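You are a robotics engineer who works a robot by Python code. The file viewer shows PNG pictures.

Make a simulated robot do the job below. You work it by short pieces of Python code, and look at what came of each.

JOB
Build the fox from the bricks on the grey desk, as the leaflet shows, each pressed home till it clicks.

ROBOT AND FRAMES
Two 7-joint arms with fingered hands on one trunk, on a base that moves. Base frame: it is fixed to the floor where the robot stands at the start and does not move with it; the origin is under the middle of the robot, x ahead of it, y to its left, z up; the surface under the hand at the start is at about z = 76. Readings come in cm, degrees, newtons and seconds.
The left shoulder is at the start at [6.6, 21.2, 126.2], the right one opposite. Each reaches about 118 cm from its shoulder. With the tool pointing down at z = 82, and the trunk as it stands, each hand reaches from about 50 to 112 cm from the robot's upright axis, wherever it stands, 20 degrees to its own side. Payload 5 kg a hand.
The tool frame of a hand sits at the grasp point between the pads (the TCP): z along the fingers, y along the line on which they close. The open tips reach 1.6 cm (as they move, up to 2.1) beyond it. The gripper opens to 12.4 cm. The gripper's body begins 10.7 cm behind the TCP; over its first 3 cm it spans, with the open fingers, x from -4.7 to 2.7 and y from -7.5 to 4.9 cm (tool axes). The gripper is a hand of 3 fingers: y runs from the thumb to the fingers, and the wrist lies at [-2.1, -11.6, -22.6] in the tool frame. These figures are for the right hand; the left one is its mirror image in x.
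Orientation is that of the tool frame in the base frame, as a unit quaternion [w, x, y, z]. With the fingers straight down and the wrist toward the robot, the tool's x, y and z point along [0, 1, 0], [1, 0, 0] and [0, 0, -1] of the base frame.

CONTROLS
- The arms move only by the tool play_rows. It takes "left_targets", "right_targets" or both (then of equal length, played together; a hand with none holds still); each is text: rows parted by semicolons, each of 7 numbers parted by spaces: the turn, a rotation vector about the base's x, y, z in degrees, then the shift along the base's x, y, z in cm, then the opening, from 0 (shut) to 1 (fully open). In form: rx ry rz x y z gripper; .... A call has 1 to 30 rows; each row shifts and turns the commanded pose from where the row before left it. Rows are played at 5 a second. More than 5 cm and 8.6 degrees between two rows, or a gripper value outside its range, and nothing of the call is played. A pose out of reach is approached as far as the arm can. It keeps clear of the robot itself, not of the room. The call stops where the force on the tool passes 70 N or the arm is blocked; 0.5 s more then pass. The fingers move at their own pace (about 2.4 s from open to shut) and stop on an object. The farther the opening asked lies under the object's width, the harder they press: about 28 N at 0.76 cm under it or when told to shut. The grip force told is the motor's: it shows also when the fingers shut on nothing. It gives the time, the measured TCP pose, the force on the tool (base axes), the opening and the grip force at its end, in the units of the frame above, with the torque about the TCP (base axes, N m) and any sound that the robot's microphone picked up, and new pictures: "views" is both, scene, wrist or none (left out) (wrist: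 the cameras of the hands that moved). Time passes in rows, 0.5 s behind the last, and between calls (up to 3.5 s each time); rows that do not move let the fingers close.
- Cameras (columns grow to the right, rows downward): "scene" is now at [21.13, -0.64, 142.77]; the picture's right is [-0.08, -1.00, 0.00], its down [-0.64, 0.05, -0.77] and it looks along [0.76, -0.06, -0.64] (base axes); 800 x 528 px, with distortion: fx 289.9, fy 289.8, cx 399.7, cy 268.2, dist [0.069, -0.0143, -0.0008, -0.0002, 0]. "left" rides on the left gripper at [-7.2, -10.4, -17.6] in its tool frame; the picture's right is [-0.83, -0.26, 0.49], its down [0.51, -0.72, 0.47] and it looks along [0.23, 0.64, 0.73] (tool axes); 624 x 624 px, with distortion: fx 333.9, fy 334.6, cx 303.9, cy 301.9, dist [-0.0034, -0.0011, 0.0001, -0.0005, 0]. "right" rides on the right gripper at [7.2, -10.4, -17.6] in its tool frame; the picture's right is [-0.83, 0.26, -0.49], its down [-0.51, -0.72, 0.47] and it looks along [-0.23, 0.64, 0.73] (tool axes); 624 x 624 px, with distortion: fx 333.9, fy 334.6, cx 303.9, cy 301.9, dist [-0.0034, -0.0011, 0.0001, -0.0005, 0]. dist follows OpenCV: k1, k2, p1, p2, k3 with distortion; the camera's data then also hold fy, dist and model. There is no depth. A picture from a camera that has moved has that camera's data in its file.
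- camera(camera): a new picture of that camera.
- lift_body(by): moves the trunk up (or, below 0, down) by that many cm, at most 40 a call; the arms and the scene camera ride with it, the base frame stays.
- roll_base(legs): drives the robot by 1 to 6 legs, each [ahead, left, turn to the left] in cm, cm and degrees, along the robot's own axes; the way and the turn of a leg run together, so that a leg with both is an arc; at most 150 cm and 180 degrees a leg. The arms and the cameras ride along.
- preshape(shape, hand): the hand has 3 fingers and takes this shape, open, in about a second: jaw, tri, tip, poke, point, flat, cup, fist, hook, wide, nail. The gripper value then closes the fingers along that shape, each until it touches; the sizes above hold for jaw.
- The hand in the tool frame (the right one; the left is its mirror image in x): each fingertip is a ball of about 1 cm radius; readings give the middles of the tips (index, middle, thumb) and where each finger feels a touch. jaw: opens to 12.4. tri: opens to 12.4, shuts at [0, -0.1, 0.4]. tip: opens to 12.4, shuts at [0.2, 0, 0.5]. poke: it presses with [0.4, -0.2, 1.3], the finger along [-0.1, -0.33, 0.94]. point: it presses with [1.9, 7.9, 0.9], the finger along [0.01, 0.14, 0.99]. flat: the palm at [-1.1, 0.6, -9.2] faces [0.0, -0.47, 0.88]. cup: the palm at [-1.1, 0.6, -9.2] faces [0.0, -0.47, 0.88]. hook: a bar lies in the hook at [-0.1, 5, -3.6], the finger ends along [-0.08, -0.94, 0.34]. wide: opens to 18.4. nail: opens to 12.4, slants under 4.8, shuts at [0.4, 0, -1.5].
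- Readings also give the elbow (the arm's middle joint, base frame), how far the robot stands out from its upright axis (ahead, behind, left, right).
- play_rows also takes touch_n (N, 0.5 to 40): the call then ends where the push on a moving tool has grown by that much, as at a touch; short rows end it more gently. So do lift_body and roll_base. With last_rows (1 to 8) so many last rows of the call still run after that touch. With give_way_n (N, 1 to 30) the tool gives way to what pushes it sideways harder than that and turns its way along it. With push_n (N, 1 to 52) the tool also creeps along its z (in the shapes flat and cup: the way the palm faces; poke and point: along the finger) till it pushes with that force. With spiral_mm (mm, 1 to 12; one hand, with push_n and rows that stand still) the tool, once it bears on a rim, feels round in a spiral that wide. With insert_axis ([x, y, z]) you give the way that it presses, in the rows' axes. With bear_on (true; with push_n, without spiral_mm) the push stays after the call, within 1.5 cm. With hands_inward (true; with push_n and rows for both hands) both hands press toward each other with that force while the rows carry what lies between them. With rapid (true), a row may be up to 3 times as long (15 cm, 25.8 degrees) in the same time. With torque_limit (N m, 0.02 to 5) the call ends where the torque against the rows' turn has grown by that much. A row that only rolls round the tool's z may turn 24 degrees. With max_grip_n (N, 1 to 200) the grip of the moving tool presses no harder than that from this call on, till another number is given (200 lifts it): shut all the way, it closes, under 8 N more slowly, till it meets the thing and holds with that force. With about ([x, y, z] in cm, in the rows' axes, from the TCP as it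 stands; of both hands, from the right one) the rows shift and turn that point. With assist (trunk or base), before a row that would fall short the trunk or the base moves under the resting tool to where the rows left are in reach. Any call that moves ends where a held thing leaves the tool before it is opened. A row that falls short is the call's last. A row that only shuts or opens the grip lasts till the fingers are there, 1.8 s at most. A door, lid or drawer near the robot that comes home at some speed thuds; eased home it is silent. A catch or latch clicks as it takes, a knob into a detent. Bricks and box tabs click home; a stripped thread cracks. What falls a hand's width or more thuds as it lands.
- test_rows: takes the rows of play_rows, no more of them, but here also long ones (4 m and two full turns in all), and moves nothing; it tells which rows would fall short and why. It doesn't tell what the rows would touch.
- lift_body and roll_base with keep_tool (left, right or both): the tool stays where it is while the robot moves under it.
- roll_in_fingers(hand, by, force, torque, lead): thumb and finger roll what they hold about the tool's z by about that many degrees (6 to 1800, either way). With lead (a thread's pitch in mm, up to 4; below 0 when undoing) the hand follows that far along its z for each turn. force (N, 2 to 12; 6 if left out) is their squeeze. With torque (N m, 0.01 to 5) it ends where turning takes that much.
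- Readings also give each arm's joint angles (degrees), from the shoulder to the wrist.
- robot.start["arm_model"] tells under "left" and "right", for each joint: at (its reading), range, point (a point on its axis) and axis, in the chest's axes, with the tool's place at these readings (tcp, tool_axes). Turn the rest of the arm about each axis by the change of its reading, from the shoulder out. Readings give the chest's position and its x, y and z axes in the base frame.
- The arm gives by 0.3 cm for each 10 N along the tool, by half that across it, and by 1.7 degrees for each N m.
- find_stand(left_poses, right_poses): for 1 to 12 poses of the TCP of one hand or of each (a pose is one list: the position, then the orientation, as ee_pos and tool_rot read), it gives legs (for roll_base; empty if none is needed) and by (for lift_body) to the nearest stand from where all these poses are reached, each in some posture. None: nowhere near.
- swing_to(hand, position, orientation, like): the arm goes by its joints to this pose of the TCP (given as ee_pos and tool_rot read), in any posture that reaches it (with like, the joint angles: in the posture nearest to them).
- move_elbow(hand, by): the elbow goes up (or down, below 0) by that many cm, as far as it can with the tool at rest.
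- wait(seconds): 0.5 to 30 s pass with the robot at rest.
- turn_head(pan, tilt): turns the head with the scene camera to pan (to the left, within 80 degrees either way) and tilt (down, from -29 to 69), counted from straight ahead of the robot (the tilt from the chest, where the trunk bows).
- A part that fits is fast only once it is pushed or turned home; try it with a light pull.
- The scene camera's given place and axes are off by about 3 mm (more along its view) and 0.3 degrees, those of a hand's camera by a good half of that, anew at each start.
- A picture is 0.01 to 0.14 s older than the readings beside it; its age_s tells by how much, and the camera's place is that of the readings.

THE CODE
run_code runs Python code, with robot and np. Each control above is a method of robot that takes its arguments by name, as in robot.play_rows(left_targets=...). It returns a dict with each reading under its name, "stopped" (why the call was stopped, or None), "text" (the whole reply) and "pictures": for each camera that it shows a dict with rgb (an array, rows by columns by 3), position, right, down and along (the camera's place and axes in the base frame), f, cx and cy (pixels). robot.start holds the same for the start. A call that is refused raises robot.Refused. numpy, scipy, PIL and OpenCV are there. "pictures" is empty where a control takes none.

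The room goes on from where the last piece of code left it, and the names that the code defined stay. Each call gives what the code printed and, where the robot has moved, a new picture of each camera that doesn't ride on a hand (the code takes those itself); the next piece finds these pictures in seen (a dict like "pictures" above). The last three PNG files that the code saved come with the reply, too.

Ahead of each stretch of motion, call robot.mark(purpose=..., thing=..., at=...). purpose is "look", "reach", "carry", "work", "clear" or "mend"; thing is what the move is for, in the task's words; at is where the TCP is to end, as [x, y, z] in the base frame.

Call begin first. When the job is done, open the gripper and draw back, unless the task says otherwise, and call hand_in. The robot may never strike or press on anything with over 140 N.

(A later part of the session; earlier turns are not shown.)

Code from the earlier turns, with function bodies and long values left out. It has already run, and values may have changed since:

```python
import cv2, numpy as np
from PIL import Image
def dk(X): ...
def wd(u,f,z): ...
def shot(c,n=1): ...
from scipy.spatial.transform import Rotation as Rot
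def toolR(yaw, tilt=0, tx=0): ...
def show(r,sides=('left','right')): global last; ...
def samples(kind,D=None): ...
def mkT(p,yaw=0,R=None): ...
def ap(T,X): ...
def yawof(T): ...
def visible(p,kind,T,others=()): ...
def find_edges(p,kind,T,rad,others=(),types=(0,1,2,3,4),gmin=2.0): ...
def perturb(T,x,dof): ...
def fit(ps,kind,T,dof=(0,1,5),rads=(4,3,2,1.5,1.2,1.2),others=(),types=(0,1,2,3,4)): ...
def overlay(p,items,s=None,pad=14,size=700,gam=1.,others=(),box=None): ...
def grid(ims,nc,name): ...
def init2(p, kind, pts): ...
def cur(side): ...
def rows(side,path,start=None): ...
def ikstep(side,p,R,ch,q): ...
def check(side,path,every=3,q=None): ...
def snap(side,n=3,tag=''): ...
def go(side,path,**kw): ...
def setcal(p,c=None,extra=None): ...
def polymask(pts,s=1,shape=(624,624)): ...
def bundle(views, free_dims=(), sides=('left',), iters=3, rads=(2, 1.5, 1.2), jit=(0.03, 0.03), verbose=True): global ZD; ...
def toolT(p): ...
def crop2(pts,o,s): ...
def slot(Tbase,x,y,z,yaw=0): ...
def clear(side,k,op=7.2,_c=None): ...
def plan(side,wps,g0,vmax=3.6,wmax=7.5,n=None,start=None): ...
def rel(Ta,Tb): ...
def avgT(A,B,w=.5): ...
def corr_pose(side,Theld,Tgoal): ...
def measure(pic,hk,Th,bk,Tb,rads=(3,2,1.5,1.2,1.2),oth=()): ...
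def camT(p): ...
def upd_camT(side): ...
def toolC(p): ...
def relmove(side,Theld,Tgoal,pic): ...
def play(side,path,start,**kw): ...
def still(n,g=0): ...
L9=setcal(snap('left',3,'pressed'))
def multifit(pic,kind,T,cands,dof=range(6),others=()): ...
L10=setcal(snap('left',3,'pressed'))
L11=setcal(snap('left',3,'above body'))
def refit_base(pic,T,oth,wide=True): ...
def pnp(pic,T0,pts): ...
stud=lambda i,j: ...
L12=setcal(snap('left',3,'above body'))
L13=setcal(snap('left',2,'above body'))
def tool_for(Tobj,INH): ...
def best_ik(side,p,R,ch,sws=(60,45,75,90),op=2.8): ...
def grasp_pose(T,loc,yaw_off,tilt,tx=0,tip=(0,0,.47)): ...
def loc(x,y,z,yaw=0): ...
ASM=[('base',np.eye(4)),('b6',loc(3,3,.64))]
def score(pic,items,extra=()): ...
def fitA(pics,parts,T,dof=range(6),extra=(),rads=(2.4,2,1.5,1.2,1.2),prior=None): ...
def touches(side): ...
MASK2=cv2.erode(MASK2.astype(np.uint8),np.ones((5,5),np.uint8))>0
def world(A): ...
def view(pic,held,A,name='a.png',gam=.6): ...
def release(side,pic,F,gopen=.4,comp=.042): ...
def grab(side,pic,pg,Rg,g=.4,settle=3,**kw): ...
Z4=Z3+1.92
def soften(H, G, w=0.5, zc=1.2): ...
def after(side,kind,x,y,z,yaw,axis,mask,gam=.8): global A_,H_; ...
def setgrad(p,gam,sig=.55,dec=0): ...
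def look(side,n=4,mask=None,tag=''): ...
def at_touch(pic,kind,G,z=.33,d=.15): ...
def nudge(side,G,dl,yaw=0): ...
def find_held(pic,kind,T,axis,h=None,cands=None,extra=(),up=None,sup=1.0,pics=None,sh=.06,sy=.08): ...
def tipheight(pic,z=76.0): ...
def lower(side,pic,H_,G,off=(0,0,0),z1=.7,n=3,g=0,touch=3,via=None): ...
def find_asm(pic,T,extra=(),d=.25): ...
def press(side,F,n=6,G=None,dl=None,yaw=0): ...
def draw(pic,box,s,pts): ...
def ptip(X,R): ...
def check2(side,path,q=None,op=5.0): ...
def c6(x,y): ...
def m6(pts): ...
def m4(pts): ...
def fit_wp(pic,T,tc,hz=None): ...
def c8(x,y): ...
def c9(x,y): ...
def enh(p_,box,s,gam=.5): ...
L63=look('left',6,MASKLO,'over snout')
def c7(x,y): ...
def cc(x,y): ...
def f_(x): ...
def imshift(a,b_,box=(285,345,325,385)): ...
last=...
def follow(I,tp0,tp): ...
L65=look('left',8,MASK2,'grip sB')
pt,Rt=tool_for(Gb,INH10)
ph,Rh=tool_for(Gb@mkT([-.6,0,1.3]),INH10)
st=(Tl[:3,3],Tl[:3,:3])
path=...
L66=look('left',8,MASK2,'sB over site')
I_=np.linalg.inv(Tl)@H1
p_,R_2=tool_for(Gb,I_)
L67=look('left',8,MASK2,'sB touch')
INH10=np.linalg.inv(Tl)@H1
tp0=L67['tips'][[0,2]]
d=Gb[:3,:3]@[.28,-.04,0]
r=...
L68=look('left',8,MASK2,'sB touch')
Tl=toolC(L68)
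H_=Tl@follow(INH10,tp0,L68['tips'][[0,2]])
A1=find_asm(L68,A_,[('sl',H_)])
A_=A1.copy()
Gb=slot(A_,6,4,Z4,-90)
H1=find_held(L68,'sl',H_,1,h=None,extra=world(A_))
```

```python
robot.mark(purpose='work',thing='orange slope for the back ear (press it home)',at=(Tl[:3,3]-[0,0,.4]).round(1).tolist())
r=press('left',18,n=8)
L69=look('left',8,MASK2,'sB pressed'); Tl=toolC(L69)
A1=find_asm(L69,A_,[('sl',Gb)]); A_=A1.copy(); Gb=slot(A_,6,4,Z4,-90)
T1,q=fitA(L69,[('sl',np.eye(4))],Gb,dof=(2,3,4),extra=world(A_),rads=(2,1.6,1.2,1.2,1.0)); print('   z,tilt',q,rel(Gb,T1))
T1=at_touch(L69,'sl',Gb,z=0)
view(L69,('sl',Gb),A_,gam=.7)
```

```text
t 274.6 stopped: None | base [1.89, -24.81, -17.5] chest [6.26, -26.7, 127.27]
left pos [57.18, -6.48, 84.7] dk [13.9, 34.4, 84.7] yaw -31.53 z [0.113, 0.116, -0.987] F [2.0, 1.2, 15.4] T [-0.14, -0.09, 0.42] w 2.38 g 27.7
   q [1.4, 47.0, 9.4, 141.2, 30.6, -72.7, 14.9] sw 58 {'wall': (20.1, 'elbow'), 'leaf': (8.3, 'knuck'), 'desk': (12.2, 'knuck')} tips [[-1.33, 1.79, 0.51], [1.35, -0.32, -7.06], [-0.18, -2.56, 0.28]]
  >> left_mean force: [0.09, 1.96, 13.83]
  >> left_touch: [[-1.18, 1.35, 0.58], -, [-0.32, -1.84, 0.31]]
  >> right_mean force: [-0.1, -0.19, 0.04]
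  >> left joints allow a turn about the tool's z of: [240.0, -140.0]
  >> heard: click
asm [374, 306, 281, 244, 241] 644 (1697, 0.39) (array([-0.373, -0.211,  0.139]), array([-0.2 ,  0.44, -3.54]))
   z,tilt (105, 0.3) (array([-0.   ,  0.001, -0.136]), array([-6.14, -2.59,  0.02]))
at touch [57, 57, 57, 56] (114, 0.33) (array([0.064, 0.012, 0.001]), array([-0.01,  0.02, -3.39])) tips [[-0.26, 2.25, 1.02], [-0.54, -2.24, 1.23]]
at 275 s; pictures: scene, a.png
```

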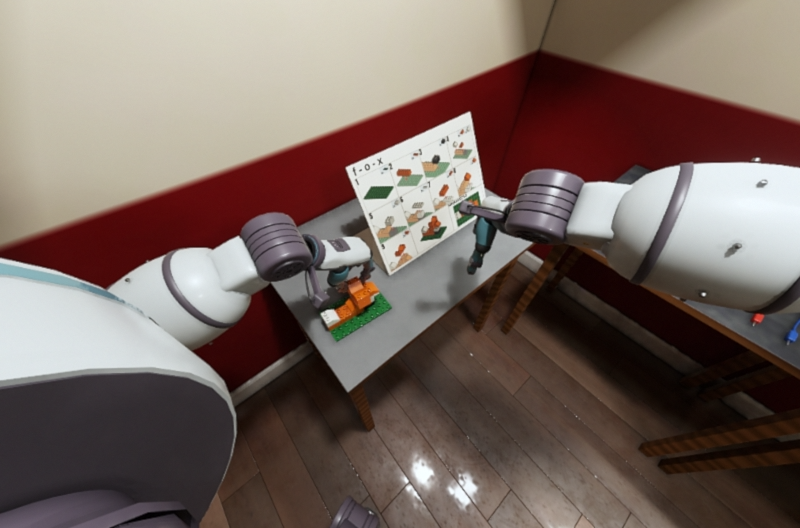

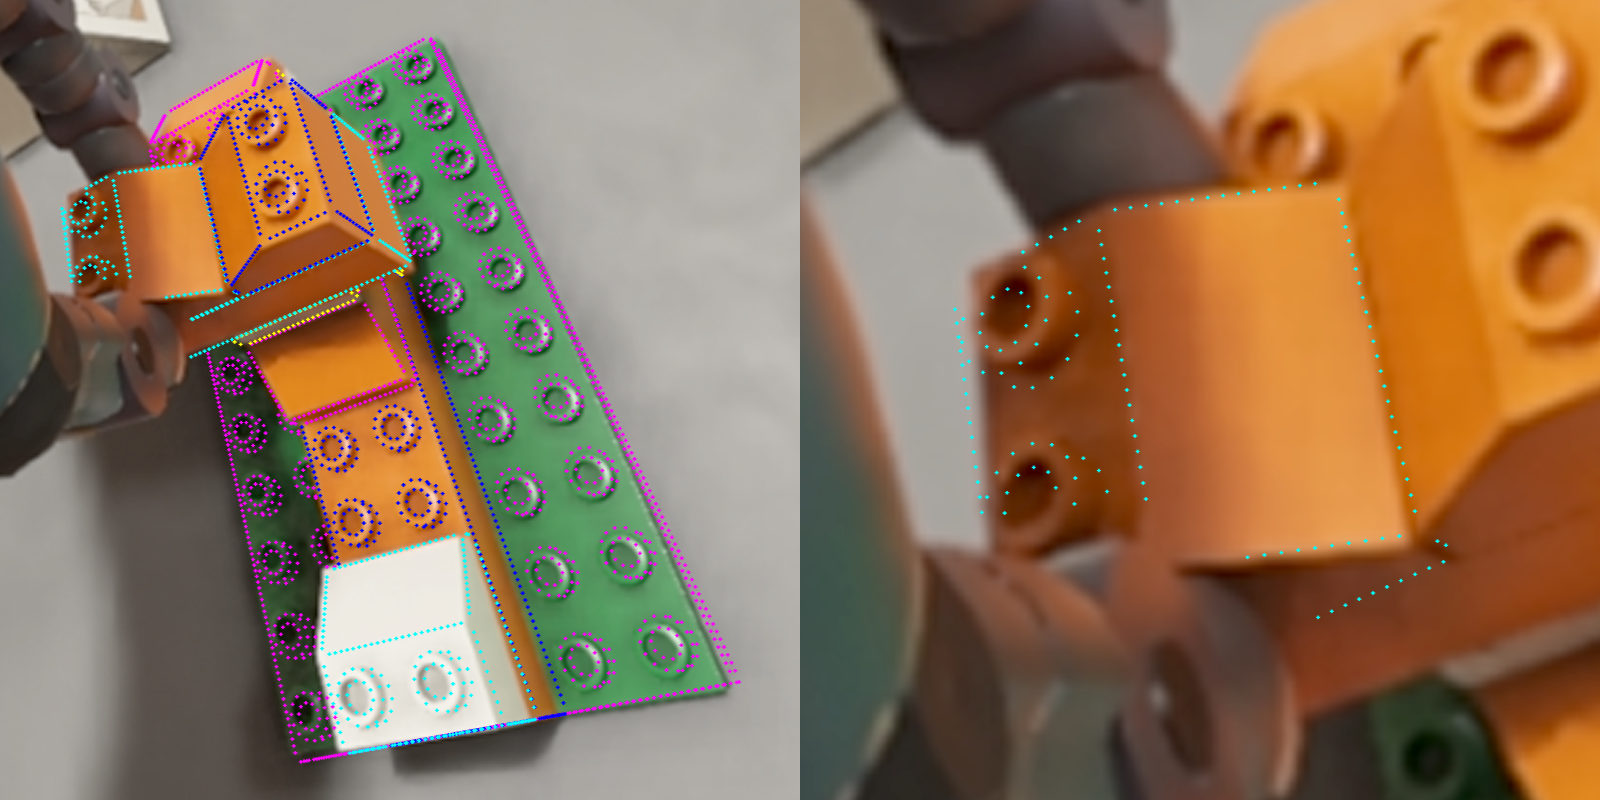

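```python
ASM.append(('sl',loc(6,4,Z4,-90)))
best=[]
for yw in(-1.5,-3,-4.5):
    for dx,dy in((0,0),(.15,0),(-.15,0),(0,.15),(0,-.15)):
        c0=slot(A_,6,3,0)[:3,3]; T0=mkT(c0+[dx,dy,0])@mkT([0,0,0],yw)@mkT(-c0)@mkT([A_[0,3],A_[1,3],76.0],yawof(A_))
        T1,q=fitA(L69,ASM,T0,dof=(0,1,2,5),rads=(3.2,2.4,2,1.5)); best.append((score(L69,world(T1)),T1))
best.sort(key=lambda a:-a[0]); print([round(b_[0]) for b_ in best[:5]])
A1,q=fitA(L69,ASM,best[0][1],rads=(1.5,1.2,1.2)); print(q,dk(A1[:3,3]),yawof(A1),A1[:3,2].round(3)); A_=A1.copy()
Gb=slot(A_,6,4,Z4,-90); print('tips',ap(np.linalg.inv(Gb)@Tl,L69['tips'][[0,2]]).round(2))
view(L69,None,A_,gam=.7)
```

```text
[985, 983, 983, 980, 979]
(2141, 0.34) [[11.8 37.  76. ]] -40.40434084459528 [ 0.001 -0.     1.   ]
tips [[-0.19  2.22  1.1 ]
 [-0.61 -2.26  1.33]]
at 275 s; pictures: a.png
```

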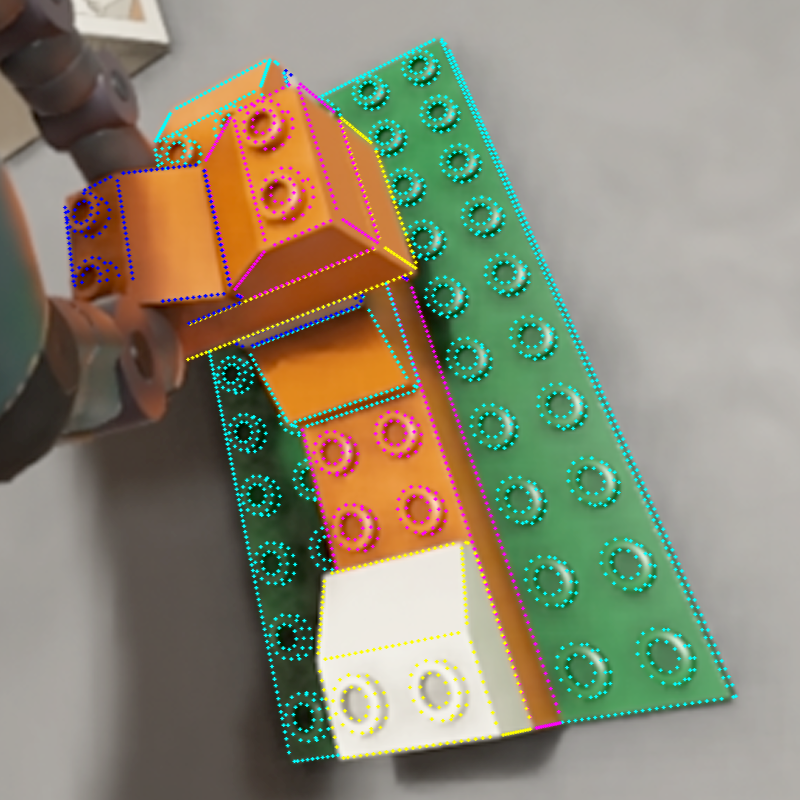

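```python
p,R=Tl[:3,3],Tl[:3,:3]; ch=(last['chest position'],last['chest axes']); dz=15.4*.042; st=(p-[0,0,dz],R)
out=-Gb[:3,0]
s1=(p+[0,0,.12],R)
path=[(p-[0,0,.05],R,.42),(p+[0,0,.12],R,.42),(p+[0,0,.12],R,.42),(p+[0,0,.8]+out*.5,R,.45)]
path+=plan('left',[(p+[0,0,2.5]+out*4,R,.5),(wd(11,20,90),toolR(-45,6),.8)],.45,start=(path[-1][0],R))
q_=check('left',path,every=2)
tr=robot.test_rows(left_targets=rows('left',path,st)); print(tr['text'])
if tr['text'].startswith('every row'):
    robot.mark(purpose='clear',thing='orange slope for the back ear',at=path[-1][0].round(1).tolist())
    r=play('left',path,st)
    L70=look('left',8,None,'final'); 
    best=[]
    for yw in(0,-3,3,-6,6,-10,10):
        c0=slot(A_,6,4,0)[:3,3]; T0=mkT(c0)@mkT([0,0,0],yw)@mkT(-c0)@A_
        for dx,dy in((0,0),(.3,0),(-.3,0),(0,.3),(0,-.3)):
            T1,q=fitA(L70,ASM,T0@mkT([dx,dy,0]),dof=(0,1,2,5),rads=(3.2,2.4,2,1.5)); best.append((score(L70,world(T1)),T1))
    best.sort(key=lambda a:-a[0]); print([round(b_[0]) for b_ in best[:5]])
    A1,q=fitA(L70,ASM,best[0][1],rads=(1.5,1.2,1.2)); print(q,dk(A1[:3,3]),yawof(A1),A1[:3,2].round(3)); A_=A1.copy()
    grid([overlay(L70,world(A_),gam=.7,size=800),cv2.resize(L70['rgb'],(800,800),interpolation=cv2.INTER_CUBIC)],2,'a.png')
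```

```text
0 [13.8, 34.4, 84.7] err 0.0 sw 58 [1.0, 47.0, 9.0, 141.0, 30.0, -73.0, 15.0] {'wall': (20.2, 'elbow'), 'leaf': (7.8, 'knuck'), 'desk': (12.2, 'knuck')}
   2 [13.8, 34.4, 84.9] err 0.0 sw 58 [1.0, 47.0, 9.0, 141.0, 30.0, -73.0, 15.0] {'wall': (20.2, 'elbow'), 'leaf': (7.9, 'knuck'), 'desk': (12.4, 'knuck')}
   4 [14.0, 33.1, 86.0] err 0.0 sw 59 [2.0, 48.0, 12.0, 141.0, 33.0, -73.0, 15.0] {'wall': (19.3, 'elbow'), 'leaf': (7.3, 'knuck'), 'desk': (13.5, 'knuck')}
   6 [14.1, 28.2, 88.1] err 0.0 sw 63 [-1.0, 52.0, 19.0, 137.0, 44.0, -70.0, 8.0] {'wall': (16.8, 'elbow'), 'leaf': (5.1, 'knuck'), 'desk': (15.5, 'knuck')}
   8 [12.4, 22.7, 89.6] err 0.0 sw 67 [-6.0, 56.0, 30.0, 130.0, 61.0, -66.0, -6.0] {'wall': (15.3, 'elbow'), 'leaf': (5.5, 'knuck'), 'desk': (17.0, 'knuck')}
   10 [11.0, 20.0, 90.0] err 0.0 sw 68 [-9.0, 56.0, 35.0, 126.0, 69.0, -66.0, -15.0] {'wall': (13.3, 'wrist'), 'leaf': (6.9, 'knuck'), 'desk': (17.4, 'knuck')}
  worst {'wall': (13.3, 'wrist', 10), 'leaf': (4.9, 'knuck', 7), 'desk': (12.2, 'knuck', 0)} rows 11
every row is in reach
left fingertips at the last pose, as now bent (base frame): [[63.4, 4.7, 89.3], [63.3, 7.4, 97.1], [61.2, 8.6, 89.6]]
t 277.3 stopped: None | base [1.89, -24.81, -17.5] chest [6.29, -26.65, 127.22]
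left pos [63.09, 6.8, 89.83] dk [11.0, 20.1, 89.8] yaw -45.74 z [0.065, 0.074, -0.995] F [-0.3, -0.1, -0.5] T [0.02, -0.06, 0.01] w 7.4 g 0.0
   q [-7.2, 56.0, 34.0, 126.2, 69.0, -67.1, -16.1] sw 67 {'wall': (13.1, 'wrist'), 'leaf': (7.5, 'knuck'), 'desk': (17.2, 'knuck')} tips [[0.01, 4.78, 0.51], [1.28, -0.42, -5.71], [0.04, -4.91, 0.32]]
  >> left joints allow a turn about the tool's z of: [190.0, -90.0]
  >> heard: pop
[819, 754, 654, 600, 582]
(2016, 0.35) [[11.4 36.8 75.9]] -46.38182013417945 [0.015 0.004 1.   ]
at 278 s; pictures: scene, a.png
```

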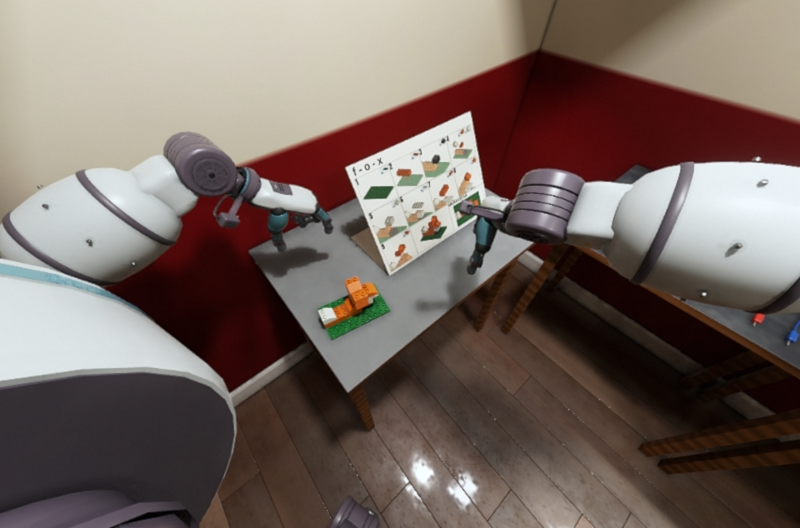

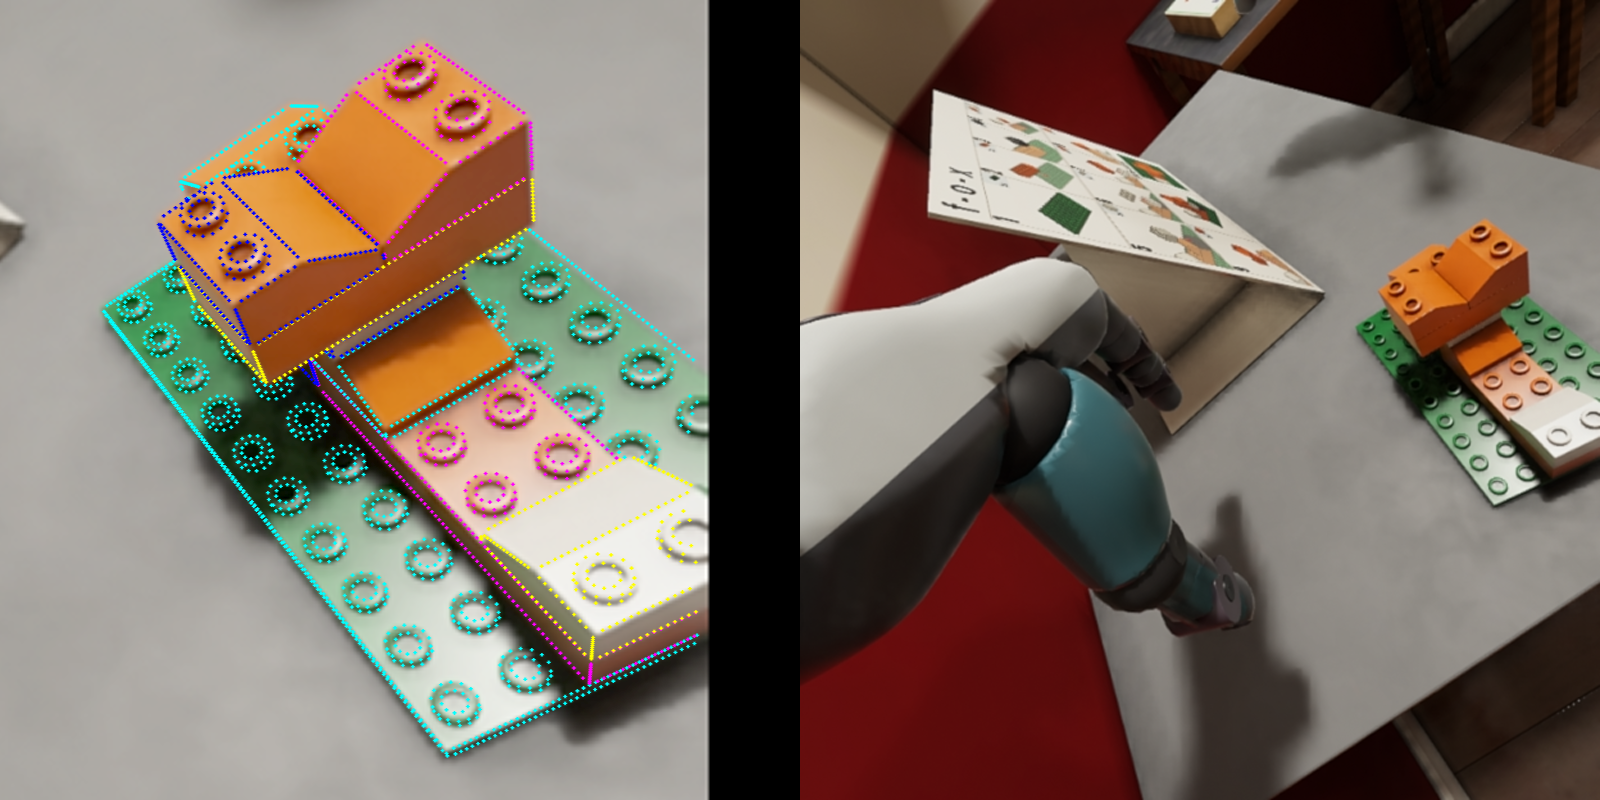

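```python
L70=look('left',16,None,'final')
Bq,q=fitA(L70,ASM[:1],A_,rads=(2,1.5,1.2,1.2),extra=world(A_)[1:]); print('base',q,rel(A_,Bq),Bq[:3,2].round(4))
Bq,q=fitA(L70,ASM[:2],mkT([Bq[0,3],Bq[1,3],Bq[2,3]],yawof(Bq)),dof=(0,1,2,5),rads=(2,1.5,1.2,1.2),extra=world(A_)[2:]); print('base+body flat',q,rel(A_,Bq))
names=['base','body','black','tail','sC','w2','wp','b4','snout','earF','earB']
print([ (k,L_[:3,3].round(2).tolist()) for k,L_ in ASM])
W_=world(Bq)
for i,(k,T) in enumerate(W_):
    try:
        T1,q=fitA(L70,[(k,np.eye(4))],T,extra=[w for j,w in enumerate(W_) if j!=i],rads=(2.4,2,1.5,1.2,1.0))
        D=np.linalg.inv(Bq)@T1@np.linalg.inv(ASM[i][1]); c_=ASM[i][1][:3,3]
        print(i,k,q,'shift',(ap(D,c_)-c_).round(2),'rot',np.degrees(Rot.from_matrix(D[:3,:3]).as_rotvec()).round(1))
    except Exception as e: print(i,k,'few edges')
Image.fromarray(enh(L70,(425,160,624,400),5,gam=.55)).save('a.png')
Image.fromarray(overlay(L70,W_,gam=.55,size=1200,box=(425,160,200))).save('b.png')
Sx=shot('scene',16); Image.fromarray(enh(Sx,(310,265,400,345),13,gam=.6)).save('c.png')
```

```text
base (814, 0.37) (array([ 0.108, -0.02 , -0.246]), array([ 0.34, -0.71,  0.11])) [0.0022 0.009  1.    ]
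base+body flat (1105, 0.35) (array([ 0.069, -0.004, -0.173]), array([ 0.79, -0.43,  0.15]))
[('base', [0.0, 0.0, 0.0]), ('b6', [-3.2, 0.0, 0.64]), ('b2', [3.2, 0.0, 0.64]), ('sl', [-6.4, 0.0, 2.56]), ('sl', [0.0, 0.0, 2.56]), ('b2', [3.2, 0.0, 2.56]), ('p4', [3.2, 0.0, 4.48]), ('b4', [1.6, 0.0, 5.12]), ('sl', [4.8, 0.0, 5.12]), ('sl', [1.6, -1.6, 7.04]), ('sl', [1.6, 1.6, 7.04])]
0 base (780, 0.33) shift [ 0.08 -0.03 -0.14] rot [-0.8 -0.5 -0.1]
1 b6 (294, 0.25) shift [-0.03  0.01  0.1 ] rot [-0.5  0.1 -0. ]
2 b2 few edges
3 sl (161, 0.21) shift [-0.05  0.05  0.14] rot [0.5 0.2 0.1]
4 sl (97, 0.17) shift [-0.21  0.18  0.29] rot [2.9 5.2 1.2]
5 b2 few edges
6 p4 (28, 0.15) shift [-14.04   9.3   25.02] rot [-102.4  -65.4   30.9]
7 b4 (122, 0.2) shift [ 0.06  0.02 -0.02] rot [-1.4 -0.9 -1.1]
8 sl (62, 0.19) shift [-0.15  0.07  0.27] rot [ 2.2 -4.7  1.5]
9 sl (188, 0.21) shift [-0.22  0.25  0.46] rot [ 0.1  0.9 -1.2]
10 sl (177, 0.21) shift [ 0.16  0.06 -0.06] rot [-0.8 -0.  -0.8]
at 278 s; pictures: a.png, b.png, c.png
```

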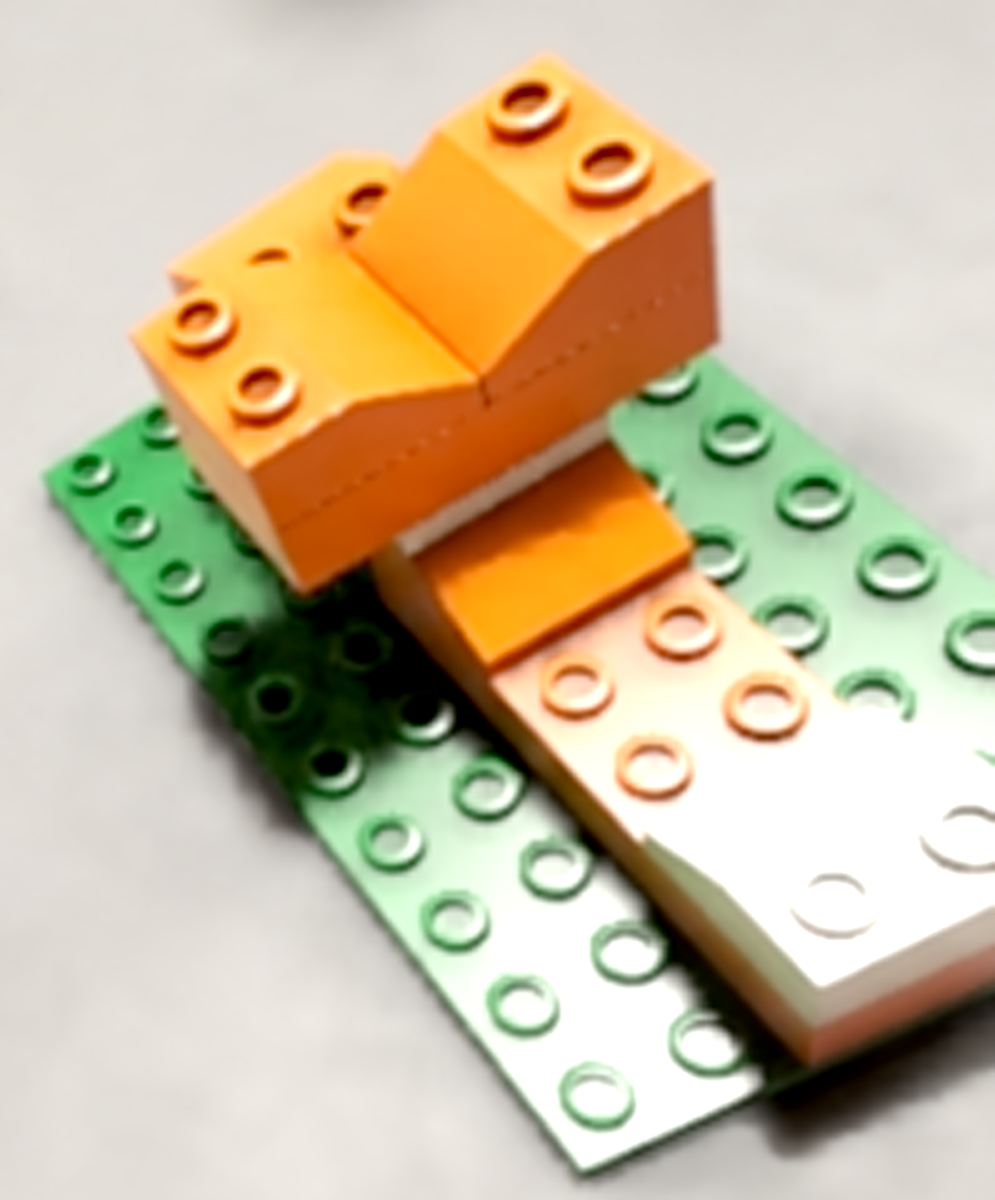

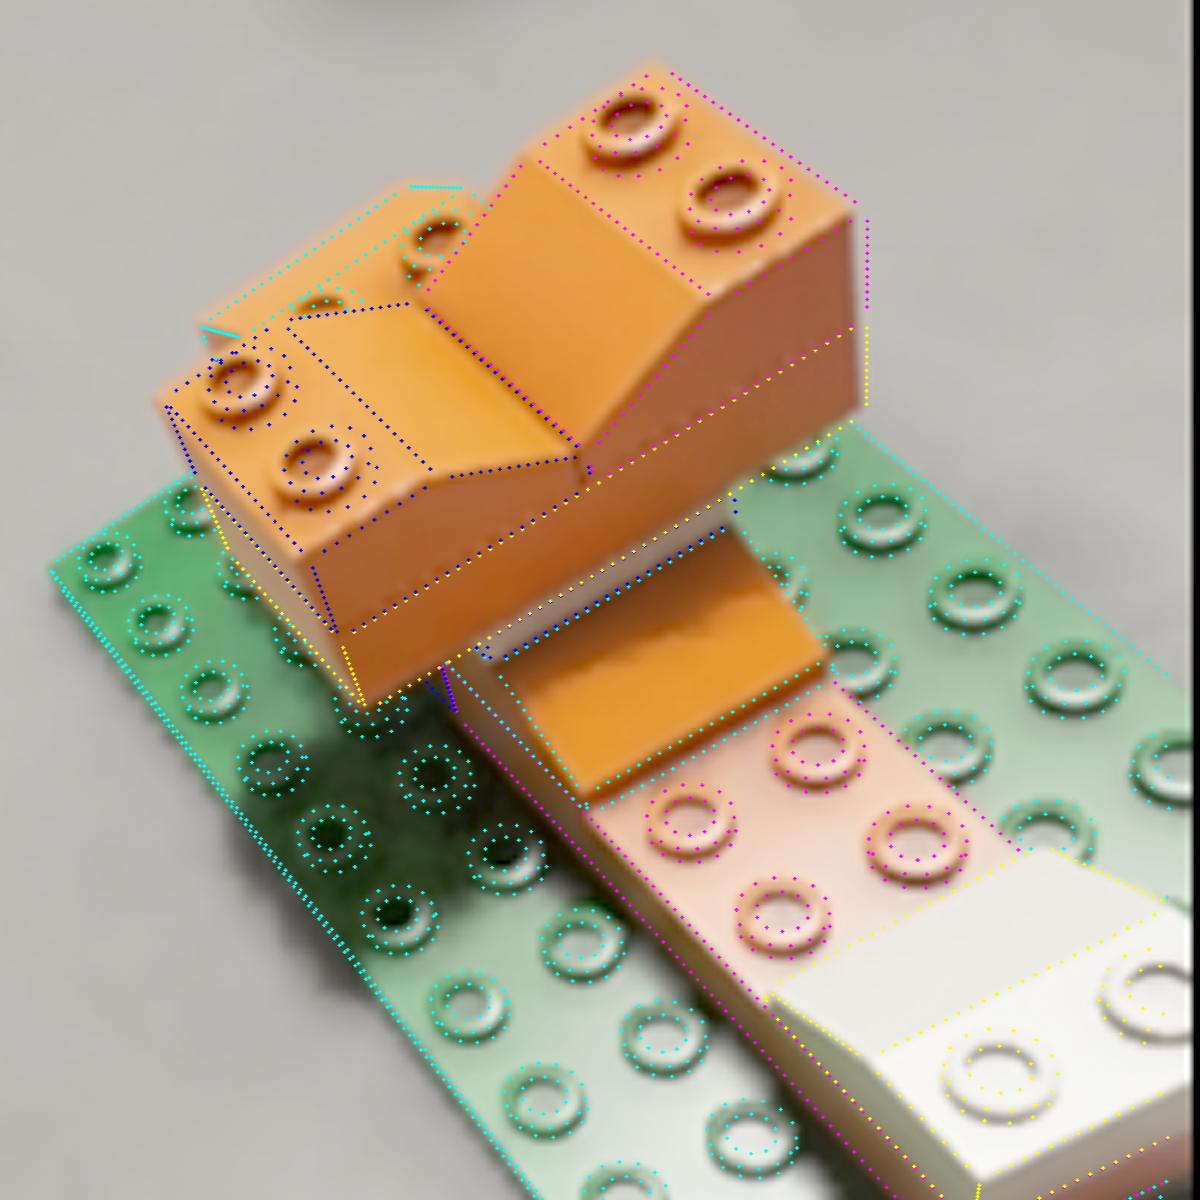

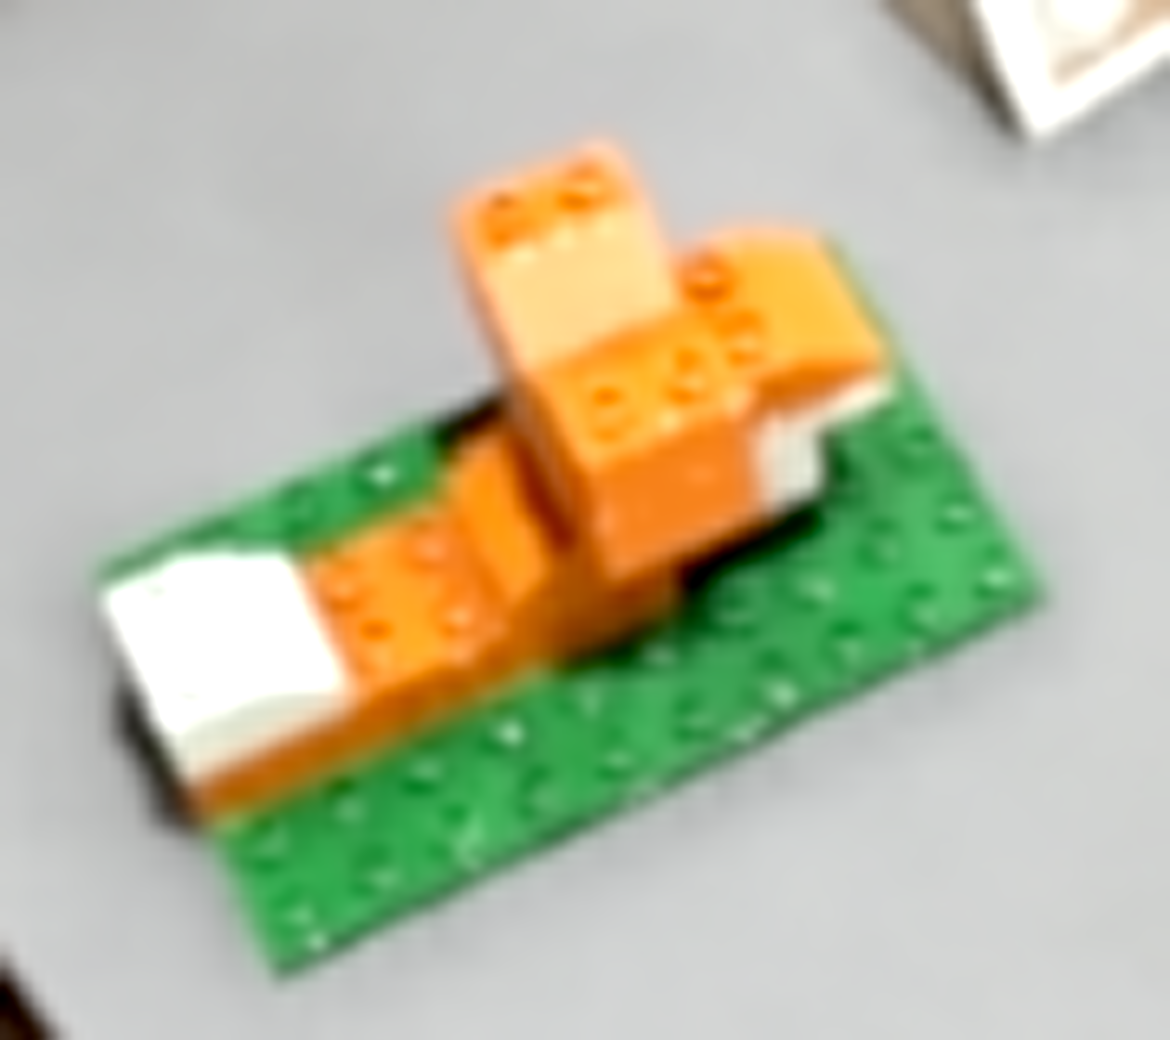

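```python
def groups(pic,A0,n=None,tag=''):
    parts=ASM[:n] if n else ASM
    W=[(k,A0@L_) for k,L_ in parts]
    low=[0,1,2,3]
    B,q=fitA(pic,[parts[i] for i in low],A0,rads=(2,1.5,1.2,1.2),extra=[w for j,w in enumerate(W) if j not in low]); print(tag,'low',q,B[:3,2].round(4))
    W=[(k,B@L_) for k,L_ in parts]
    for nm,g in(('sC',[4]),('wp',[6]),('b4',[7]),('snout',[8]),('earF',[9]),('earB',[10]),('head',[7,9,10])):
        g=[i for i in g if i<len(parts)]
        if not g: continue
        c_=parts[g[0]][1][:3,3]; C=B@mkT(c_); P=[(parts[i][0],mkT(-c_)@parts[i][1]) for i in g]
        for dof in((0,1,5),)+((tuple(range(6)),) if nm=='head' else ()):
            try:
                T1,q=fitA(pic,P,C,dof=dof,extra=[w for j,w in enumerate(W) if j not in g],rads=(2,1.5,1.2,1.0)); print('  ',nm,q,rel(C,T1))
            except Exception as e: print('  ',nm,'few')
    return B
B70=groups(L70,A_,tag='after pop')
def refit(pic,A0,n):
    best=[]
    for yw in(0,3,6,9,12):
        c0=slot(A0,6,4,0)[:3,3]; T0=mkT(c0)@mkT([0,0,0],yw)@mkT(-c0)@mkT([A0[0,3],A0[1,3],76.],yawof(A0))
        for dx,dy in((0,0),(.3,0),(-.3,0),(0,.3),(0,-.3)):
            T1,q=fitA(pic,ASM[:n],T0@mkT([dx,dy,0]),dof=(0,1,2,5),rads=(3.2,2.4,2,1.5)); best.append((score(pic,[(k,T1@L_) for k,L_ in ASM[:n]]),T1))
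    best.sort(key=lambda a:-a[0]); return best[0][1]
groups(L69,refit(L69,A_,11),tag='pressed, before release');
groups(L66,refit(L66,A_,10),10,tag='before back ear');
groups(L63,refit(L63,A_,9),9,tag='after snout');
```

```text
after pop low (1304, 0.34) [9.0e-04 2.1e-03 1.0e+00]
   sC (68, 0.24) (array([ 0.043,  0.01 , -0.   ]), array([ 0.  , -0.  ,  0.19]))
   wp (27, 0.14) (array([ 0.07 ,  0.012, -0.   ]), array([-0.  ,  0.  , -0.48]))
   b4 (109, 0.23) (array([0.045, 0.032, 0.   ]), array([-0. ,  0. , -0.7]))
   snout (73, 0.17) (array([ 0.121, -0.004, -0.   ]), array([-0.  ,  0.  , -0.31]))
   earF (183, 0.28) (array([ 0.136,  0.025, -0.   ]), array([-0.  ,  0.  , -0.58]))
   earB (183, 0.22) (array([0.136, 0.075, 0.   ]), array([-0.  ,  0.  , -0.74]))
   head (484, 0.32) (array([ 0.136,  0.056, -0.   ]), array([-0.  ,  0.  , -0.38]))
   head (498, 0.26) (array([-0.01 ,  0.049,  0.141]), array([-0.95,  0.71, -0.8 ]))
pressed, before release low (1555, 0.33) [-0.0014 -0.0013  1.    ]
   sC (75, 0.24) (array([ 0.045,  0.015, -0.   ]), array([-0.  , -0.  , -0.35]))
   wp (30, 0.11) (array([ 0.032,  0.023, -0.   ]), array([-0.  , -0.  , -0.27]))
   b4 (102, 0.19) (array([ 0.003,  0.06 , -0.   ]), array([-0.  , -0.  , -1.44]))
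   snout (100, 0.18) (array([ 0.048, -0.003, -0.   ]), array([-0.  , -0.  , -0.37]))
   earF (197, 0.22) (array([ 0.01 ,  0.154, -0.   ]), array([-0.  , -0.  , -1.56]))
   earB (122, 0.31) (array([ 0.058,  0.133, -0.   ]), array([-0.  , -0.  , -2.19]))
   head (424, 0.3) (array([ 0.029,  0.157, -0.   ]), array([-0.  , -0.  , -1.11]))
   head (462, 0.28) (array([-0.004,  0.034,  0.025]), array([-1.35,  0.22, -1.65]))
before back ear low (1082, 0.32) [ 0.0023 -0.0062  1.    ]
   sC (62, 0.3) (array([ 0.046, -0.025,  0.   ]), array([-0.  ,  0.  ,  0.35]))
   wp (8, 0.19) (array([-0.1  , -0.173,  0.   ]), array([ 0.02, -0.01, -3.23]))
   b4 (112, 0.3) (array([ 0.1  , -0.015,  0.001]), array([-0.  ,  0.  ,  0.46]))
   snout (51, 0.22) (array([-0.15 ,  0.15 , -0.001]), array([-0.02,  0.01,  3.24]))
   earF (121, 0.32) (array([-0.067, -0.012, -0.   ]), array([-0.  ,  0.  ,  0.09]))
   head (228, 0.29) (array([ 0.109, -0.008,  0.001]), array([-0.  ,  0.  ,  0.85]))
   head (196, 0.31) (array([ 0.194, -0.01 ,  0.071]), array([ 0.12, -3.92,  0.45]))
after snout low (583, 0.29) [ 0.009  -0.0086  0.9999]
   sC (45, 0.26) (array([0.078, 0.102, 0.001]), array([-0.02,  0.  ,  1.27]))
   wp (41, 0.22) (array([ 0.109, -0.019,  0.001]), array([-0.  ,  0.  ,  0.34]))
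   b4 (190, 0.32) (array([-0.012, -0.026, -0.   ]), array([-0.02,  0.  ,  1.7 ]))
   snout (67, 0.3) (array([-0.055, -0.011, -0.001]), array([-0.02,  0.  ,  1.42]))
   head (190, 0.32) (array([-0.012, -0.026, -0.   ]), array([-0.02,  0.  ,  1.7 ]))
   head (185, 0.29) (array([-0.024,  0.054,  0.158]), array([ 0.34, -0.97,  1.73]))
at 278 s; pictures: none, as the robot has not moved
```

```python
A_=B70.copy(); A_=mkT([A_[0,3],A_[1,3],76.0],yawof(A_)); print(dk(A_[:3,3]),yawof(A_))
V=slot(A_,6,3,Z4+.62)[:3,3]; print(dk(V))
PK=np.array([-.4,-.2,1.3]); ch=(last['chest position'],last['chest axes'])
stL=cur('left')
for y_ in(-60,-75,-90,-105,-120):
    for tx_ in(-10,-19):
        Rp_=toolR(y_,0,tx_); pp=V+[0,0,.25]-Rp_@PK
        path=plan('left',[(pp+[0,0,3.5],Rp_,0),(pp,Rp_,0)],0,start=stL)
        o=check2('left',path,op=2.6); print(y_,tx_,o[0].round(0),o[1]['wall'],o[1]['leaf'],o[2],o[3],'finger',(Rp_@[.1,-.33,.94]).round(2))
for p_ in (L9,L10,L11,L12,L13): print(p_.get('tag'),p_['tips'].tolist() if 'tips' in p_ else None)
```

```text
[[11.4 36.8 76. ]] -46.2501114070003
[[13.  37.1 83.7]]
-60 -10 [ -6.  50.  20. 134.  71. -56. -23.] (14.5, 'wrist', 0) (7.9, 'knuck', 1) 0.01 66 finger [ 0.01  0.19 -0.98]
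-60 -19 [ -9.  44.  24. 132.  79. -52. -35.] (14.5, 'wrist', 0) (8.1, 'knuck', 0) 0.01 63 finger [ 0.08  0.06 -1.  ]
-75 -10 [ -3.  56.  17. 129.  86. -59. -40.] (14.3, 'wrist', 0) (7.9, 'knuck', 1) 0.01 69 finger [ 0.05  0.18 -0.98]
-75 -19 [ -5.  49.  21. 126.  93. -59. -51.] (14.2, 'wrist', 0) (8.1, 'knuck', 0) 0.01 65 finger [ 0.1   0.03 -1.  ]
-90 -10 [  4.  60.  11. 124.  97. -65. -55.] (11.9, 'elbow', 7) (7.7, 'knuck', 1) 0.02 71 finger [ 0.1   0.16 -0.98]
-90 -19 [  2.  53.  15. 121. 104. -67. -64.] (13.8, 'wrist', 0) (7.9, 'knuck', 1) 0.02 66 finger [ 0.1   0.01 -1.  ]
-105 -10 [ 14.  63.   1. 119. 104. -72. -68.] (9.7, 'elbow', 9) (7.8, 'knuck', 1) 0.01 73 finger [ 0.14  0.13 -0.98]
-105 -19 [ 11.  57.   6. 115. 111. -76. -74.] (12.2, 'elbow', 9) (7.8, 'knuck', 1) 0.01 68 finger [ 0.1  -0.02 -1.  ]
-120 -10 [ 25.  63.  -9. 115. 108. -82. -78.] (8.6, 'elbow', 10) (6.2, 'wrist', 13) 0.01 72 finger [ 0.17  0.09 -0.98]
-120 -19 [ 23.  59.  -5. 110. 114. -86. -82.] (10.4, 'elbow', 10) (5.9, 'wrist', 12) 0.01 68 finger [ 0.09 -0.04 -1.  ]
pressed [[0.18, 4.92, 0.46], [1.33, -0.27, -7.15], [0.16, -5.98, 0.26]]
pressed [[0.13, 4.84, 0.31], [1.33, -0.27, -7.15], [0.36, -5.95, 0.29]]
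above body [[0.04, 5.05, 0.52], [1.24, -0.5, -6.47], [0.15, -5.5, 0.39]]
above body [[-0.01, 4.32, 0.54], [1.3, -0.46, -5.65], [-0.03, -4.34, 0.34]]
above body [[-0.12, 2.44, 0.58], [1.3, -0.46, -5.65], [0.0, -2.63, 0.4]]
at 278 s; pictures: none, as the robot has not moved
```

```python
Rp_=toolR(-60,-4,-17); pp=V+[0,0,.25]-Rp_@PK
robot.mark(purpose='mend',thing='head of the fox (press the popped joint home again)',at=pp.round(1).tolist())
r=robot.preshape(shape='poke',hand='left'); show(r,['left'])
tips=np.array(r['left_fingertips']); print('tips rel valley at the press',(ap(mkT(pp,R=Rp_),tips)-V).round(2))
```

```text
t 279.2 stopped: None | base [1.89, -24.81, -17.5] chest [6.29, -26.64, 127.22]
left pos [63.07, 6.84, 89.88] dk [11.0, 20.1, 89.9] yaw -45.73 z [0.066, 0.076, -0.995] F [-0.7, 0.4, 0.2] T [-0.02, 0.02, 0.01] w 0.01 g 0.1
   q [-7.3, 56.0, 34.1, 126.2, 68.9, -67.2, -16.0] sw 67 {'wall': (13.1, 'wrist'), 'leaf': (9.4, 'knuck'), 'desk': (17.2, 'knuck')} tips [[-0.4, 0.83, 0.63], [1.25, -0.39, -5.21], [-1.49, -0.29, -4.49]]
tips rel valley at the press [[ 0.45 -0.65  1.19]
 [ 0.76  2.84  6.29]
 [-1.5   1.19  5.82]]
at 279 s; pictures: scene
```

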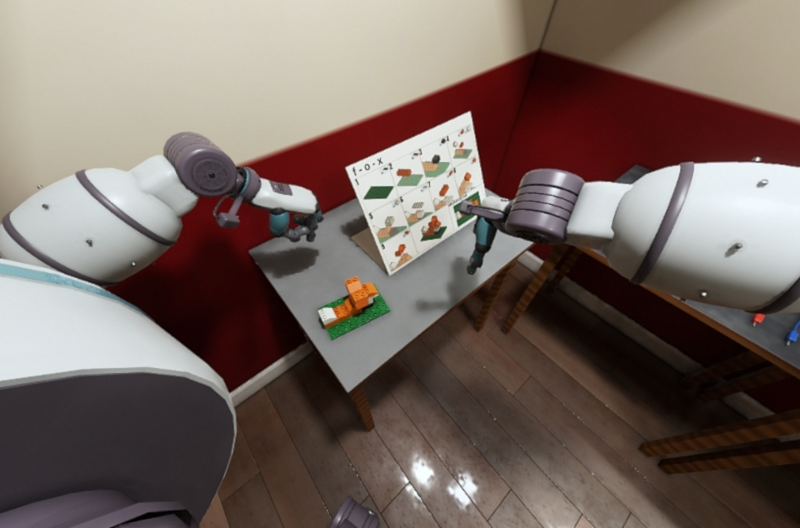

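```python
stL=cur('left'); IM=np.array([-.45,.4,.45])
ph=V+[0,0,1.15+2.0]-Rp_@IM
path=plan('left',[(ph+[0,0,2.2]+(wd(0,-4,0)-wd(0,0,0)),Rp_,0),(ph,Rp_,0)],0,start=stL,vmax=3.0)
print(check2('left',path,op=2.6)[1:],[dk(ap(mkT(p_,R=R_2),IM))[0].tolist() for p_,R_2,_ in path])
r=play('left',path,stL)
L71=look('left',12,None,'over valley'); Tl=toolC(L71)
print('tips',ap(np.linalg.inv(slot(A_,6,3,Z4+.62))@Tl,L71['tips']).round(2))
grid([overlay(L71,world(A_),gam=.7,size=800),cv2.resize(L71['rgb'][260:520,220:480],(800,800),interpolation=cv2.INTER_CUBIC)],2,'a.png')
```

```text
({'wall': (13.5, 'wrist', 0), 'leaf': (7.8, 'knuck', 1), 'desk': (14.8, 'thumb', 7)}, np.float64(0.01), 61, [-1.9, 26.0, 105.1], [-45.2, 30.6, 96.9]) [[11.5, 21.5, 89.4], [12.0, 23.9, 89.4], [12.5, 26.8, 89.4], [12.8, 29.6, 89.3], [13.0, 32.2, 89.1], [13.0, 34.8, 88.4], [13.0, 36.6, 87.2], [13.0, 37.1, 86.8]]
t 281.1 stopped: None | base [1.89, -24.81, -17.5] chest [6.28, -26.64, 127.25]
left pos [55.02, -7.51, 87.05] dk [12.7, 36.5, 87.0] yaw -58.41 z [0.083, -0.279, -0.957] F [0.3, 0.6, -0.5] T [-0.02, -0.01, 0.02] w 0.01 g 0.0
   q [-6.9, 44.7, 25.2, 132.4, 80.4, -57.9, -29.8] sw 61 {'wall': (21.0, 'wrist'), 'leaf': (12.2, 'knuck'), 'desk': (14.8, 'thumb')} tips [[-0.35, 0.04, 0.34], [1.32, -0.38, -5.69], [-0.79, -0.39, -5.04]]
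  >> left joints allow a turn about the tool's z of: [190.0, -40.0]
tips [[-0.45  0.22  3.27]
 [-2.03  2.74  8.8 ]
 [-2.36  0.6   8.33]]
at 281 s; pictures: scene, a.png
```

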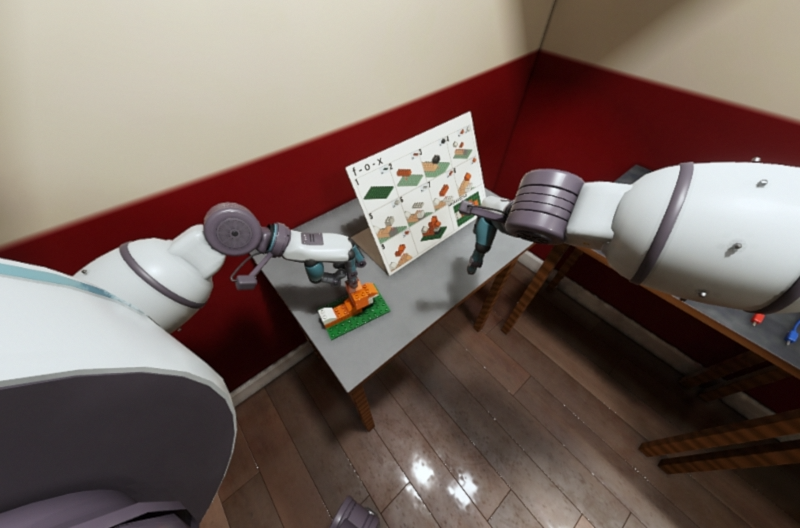

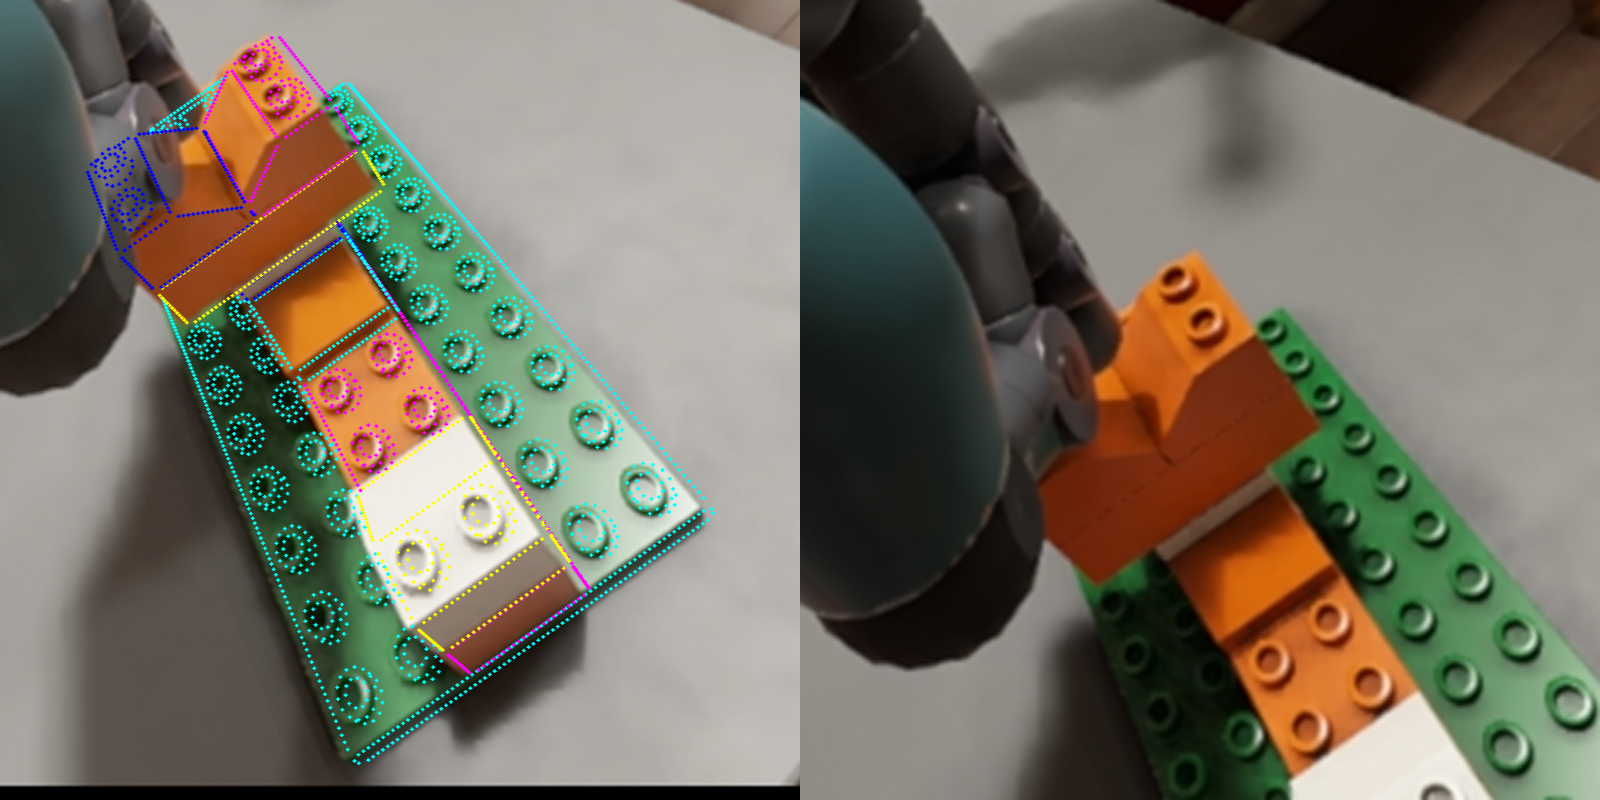

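```python
def c26(x,y): return (220+(x-800+.5)*260/800-.5,260+(y+.5)*260/800-.5)
MASKP=polymask([[(0,200),(230,190)]+[c26(*a) for a in[(950,0),(1010,110),(1090,260),(1130,330),(1125,375),(1105,385),(1105,440),(1050,485),(1052,540),(1010,630),(920,680),(810,630)]]+[(0,540)]])
L71['mask']=MASKP
A1=find_asm(L71,A_); B71=groups(L71,A1,tag='hover'); A_=B71.copy()
Vf=slot(A_,6,3,Z4+.62); print('tips',ap(np.linalg.inv(Vf)@Tl,L71['tips']).round(2))
Image.fromarray(overlay(L71,world(B71),gam=.55,size=1100,box=(290,325,160))).save('a.png')
Image.fromarray(enh(L71,(290,325,450,485),7,gam=.45)).save('b.png')
```

```text
asm [1002, 1002, 651, 650, 481] 1000 (2054, 0.32) (array([0.064, 0.17 , 0.041]), array([-0.05,  0.01,  0.  ]))
hover low (1645, 0.31) [-2.1e-03 -7.0e-04  1.0e+00]
   sC (85, 0.24) (array([ 0.048, -0.004, -0.   ]), array([0.  , 0.  , 0.12]))
   wp (50, 0.21) (array([ 0.022, -0.049,  0.   ]), array([-0.  , -0.  , -0.12]))
   b4 (106, 0.25) (array([ 0.01 ,  0.028, -0.   ]), array([-0.  , -0.  , -0.27]))
   snout few
   earF (151, 0.21) (array([ 0.14,  0.09, -0.  ]), array([-0. , -0. , -0.6]))
   earB (41, 0.26) (array([-0.026,  0.186, -0.   ]), array([0.  , 0.01, 5.6 ]))
   head (277, 0.34) (array([ 0.088,  0.097, -0.   ]), array([0.  , 0.  , 0.95]))
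   head (300, 0.27) (array([-0.317,  0.032,  0.405]), array([-1.13,  0.74, -1.24]))
tips [[-0.52  0.07  3.26]
 [-2.1   2.59  8.79]
 [-2.43  0.46  8.32]]
at 281 s; pictures: a.png, b.png
```

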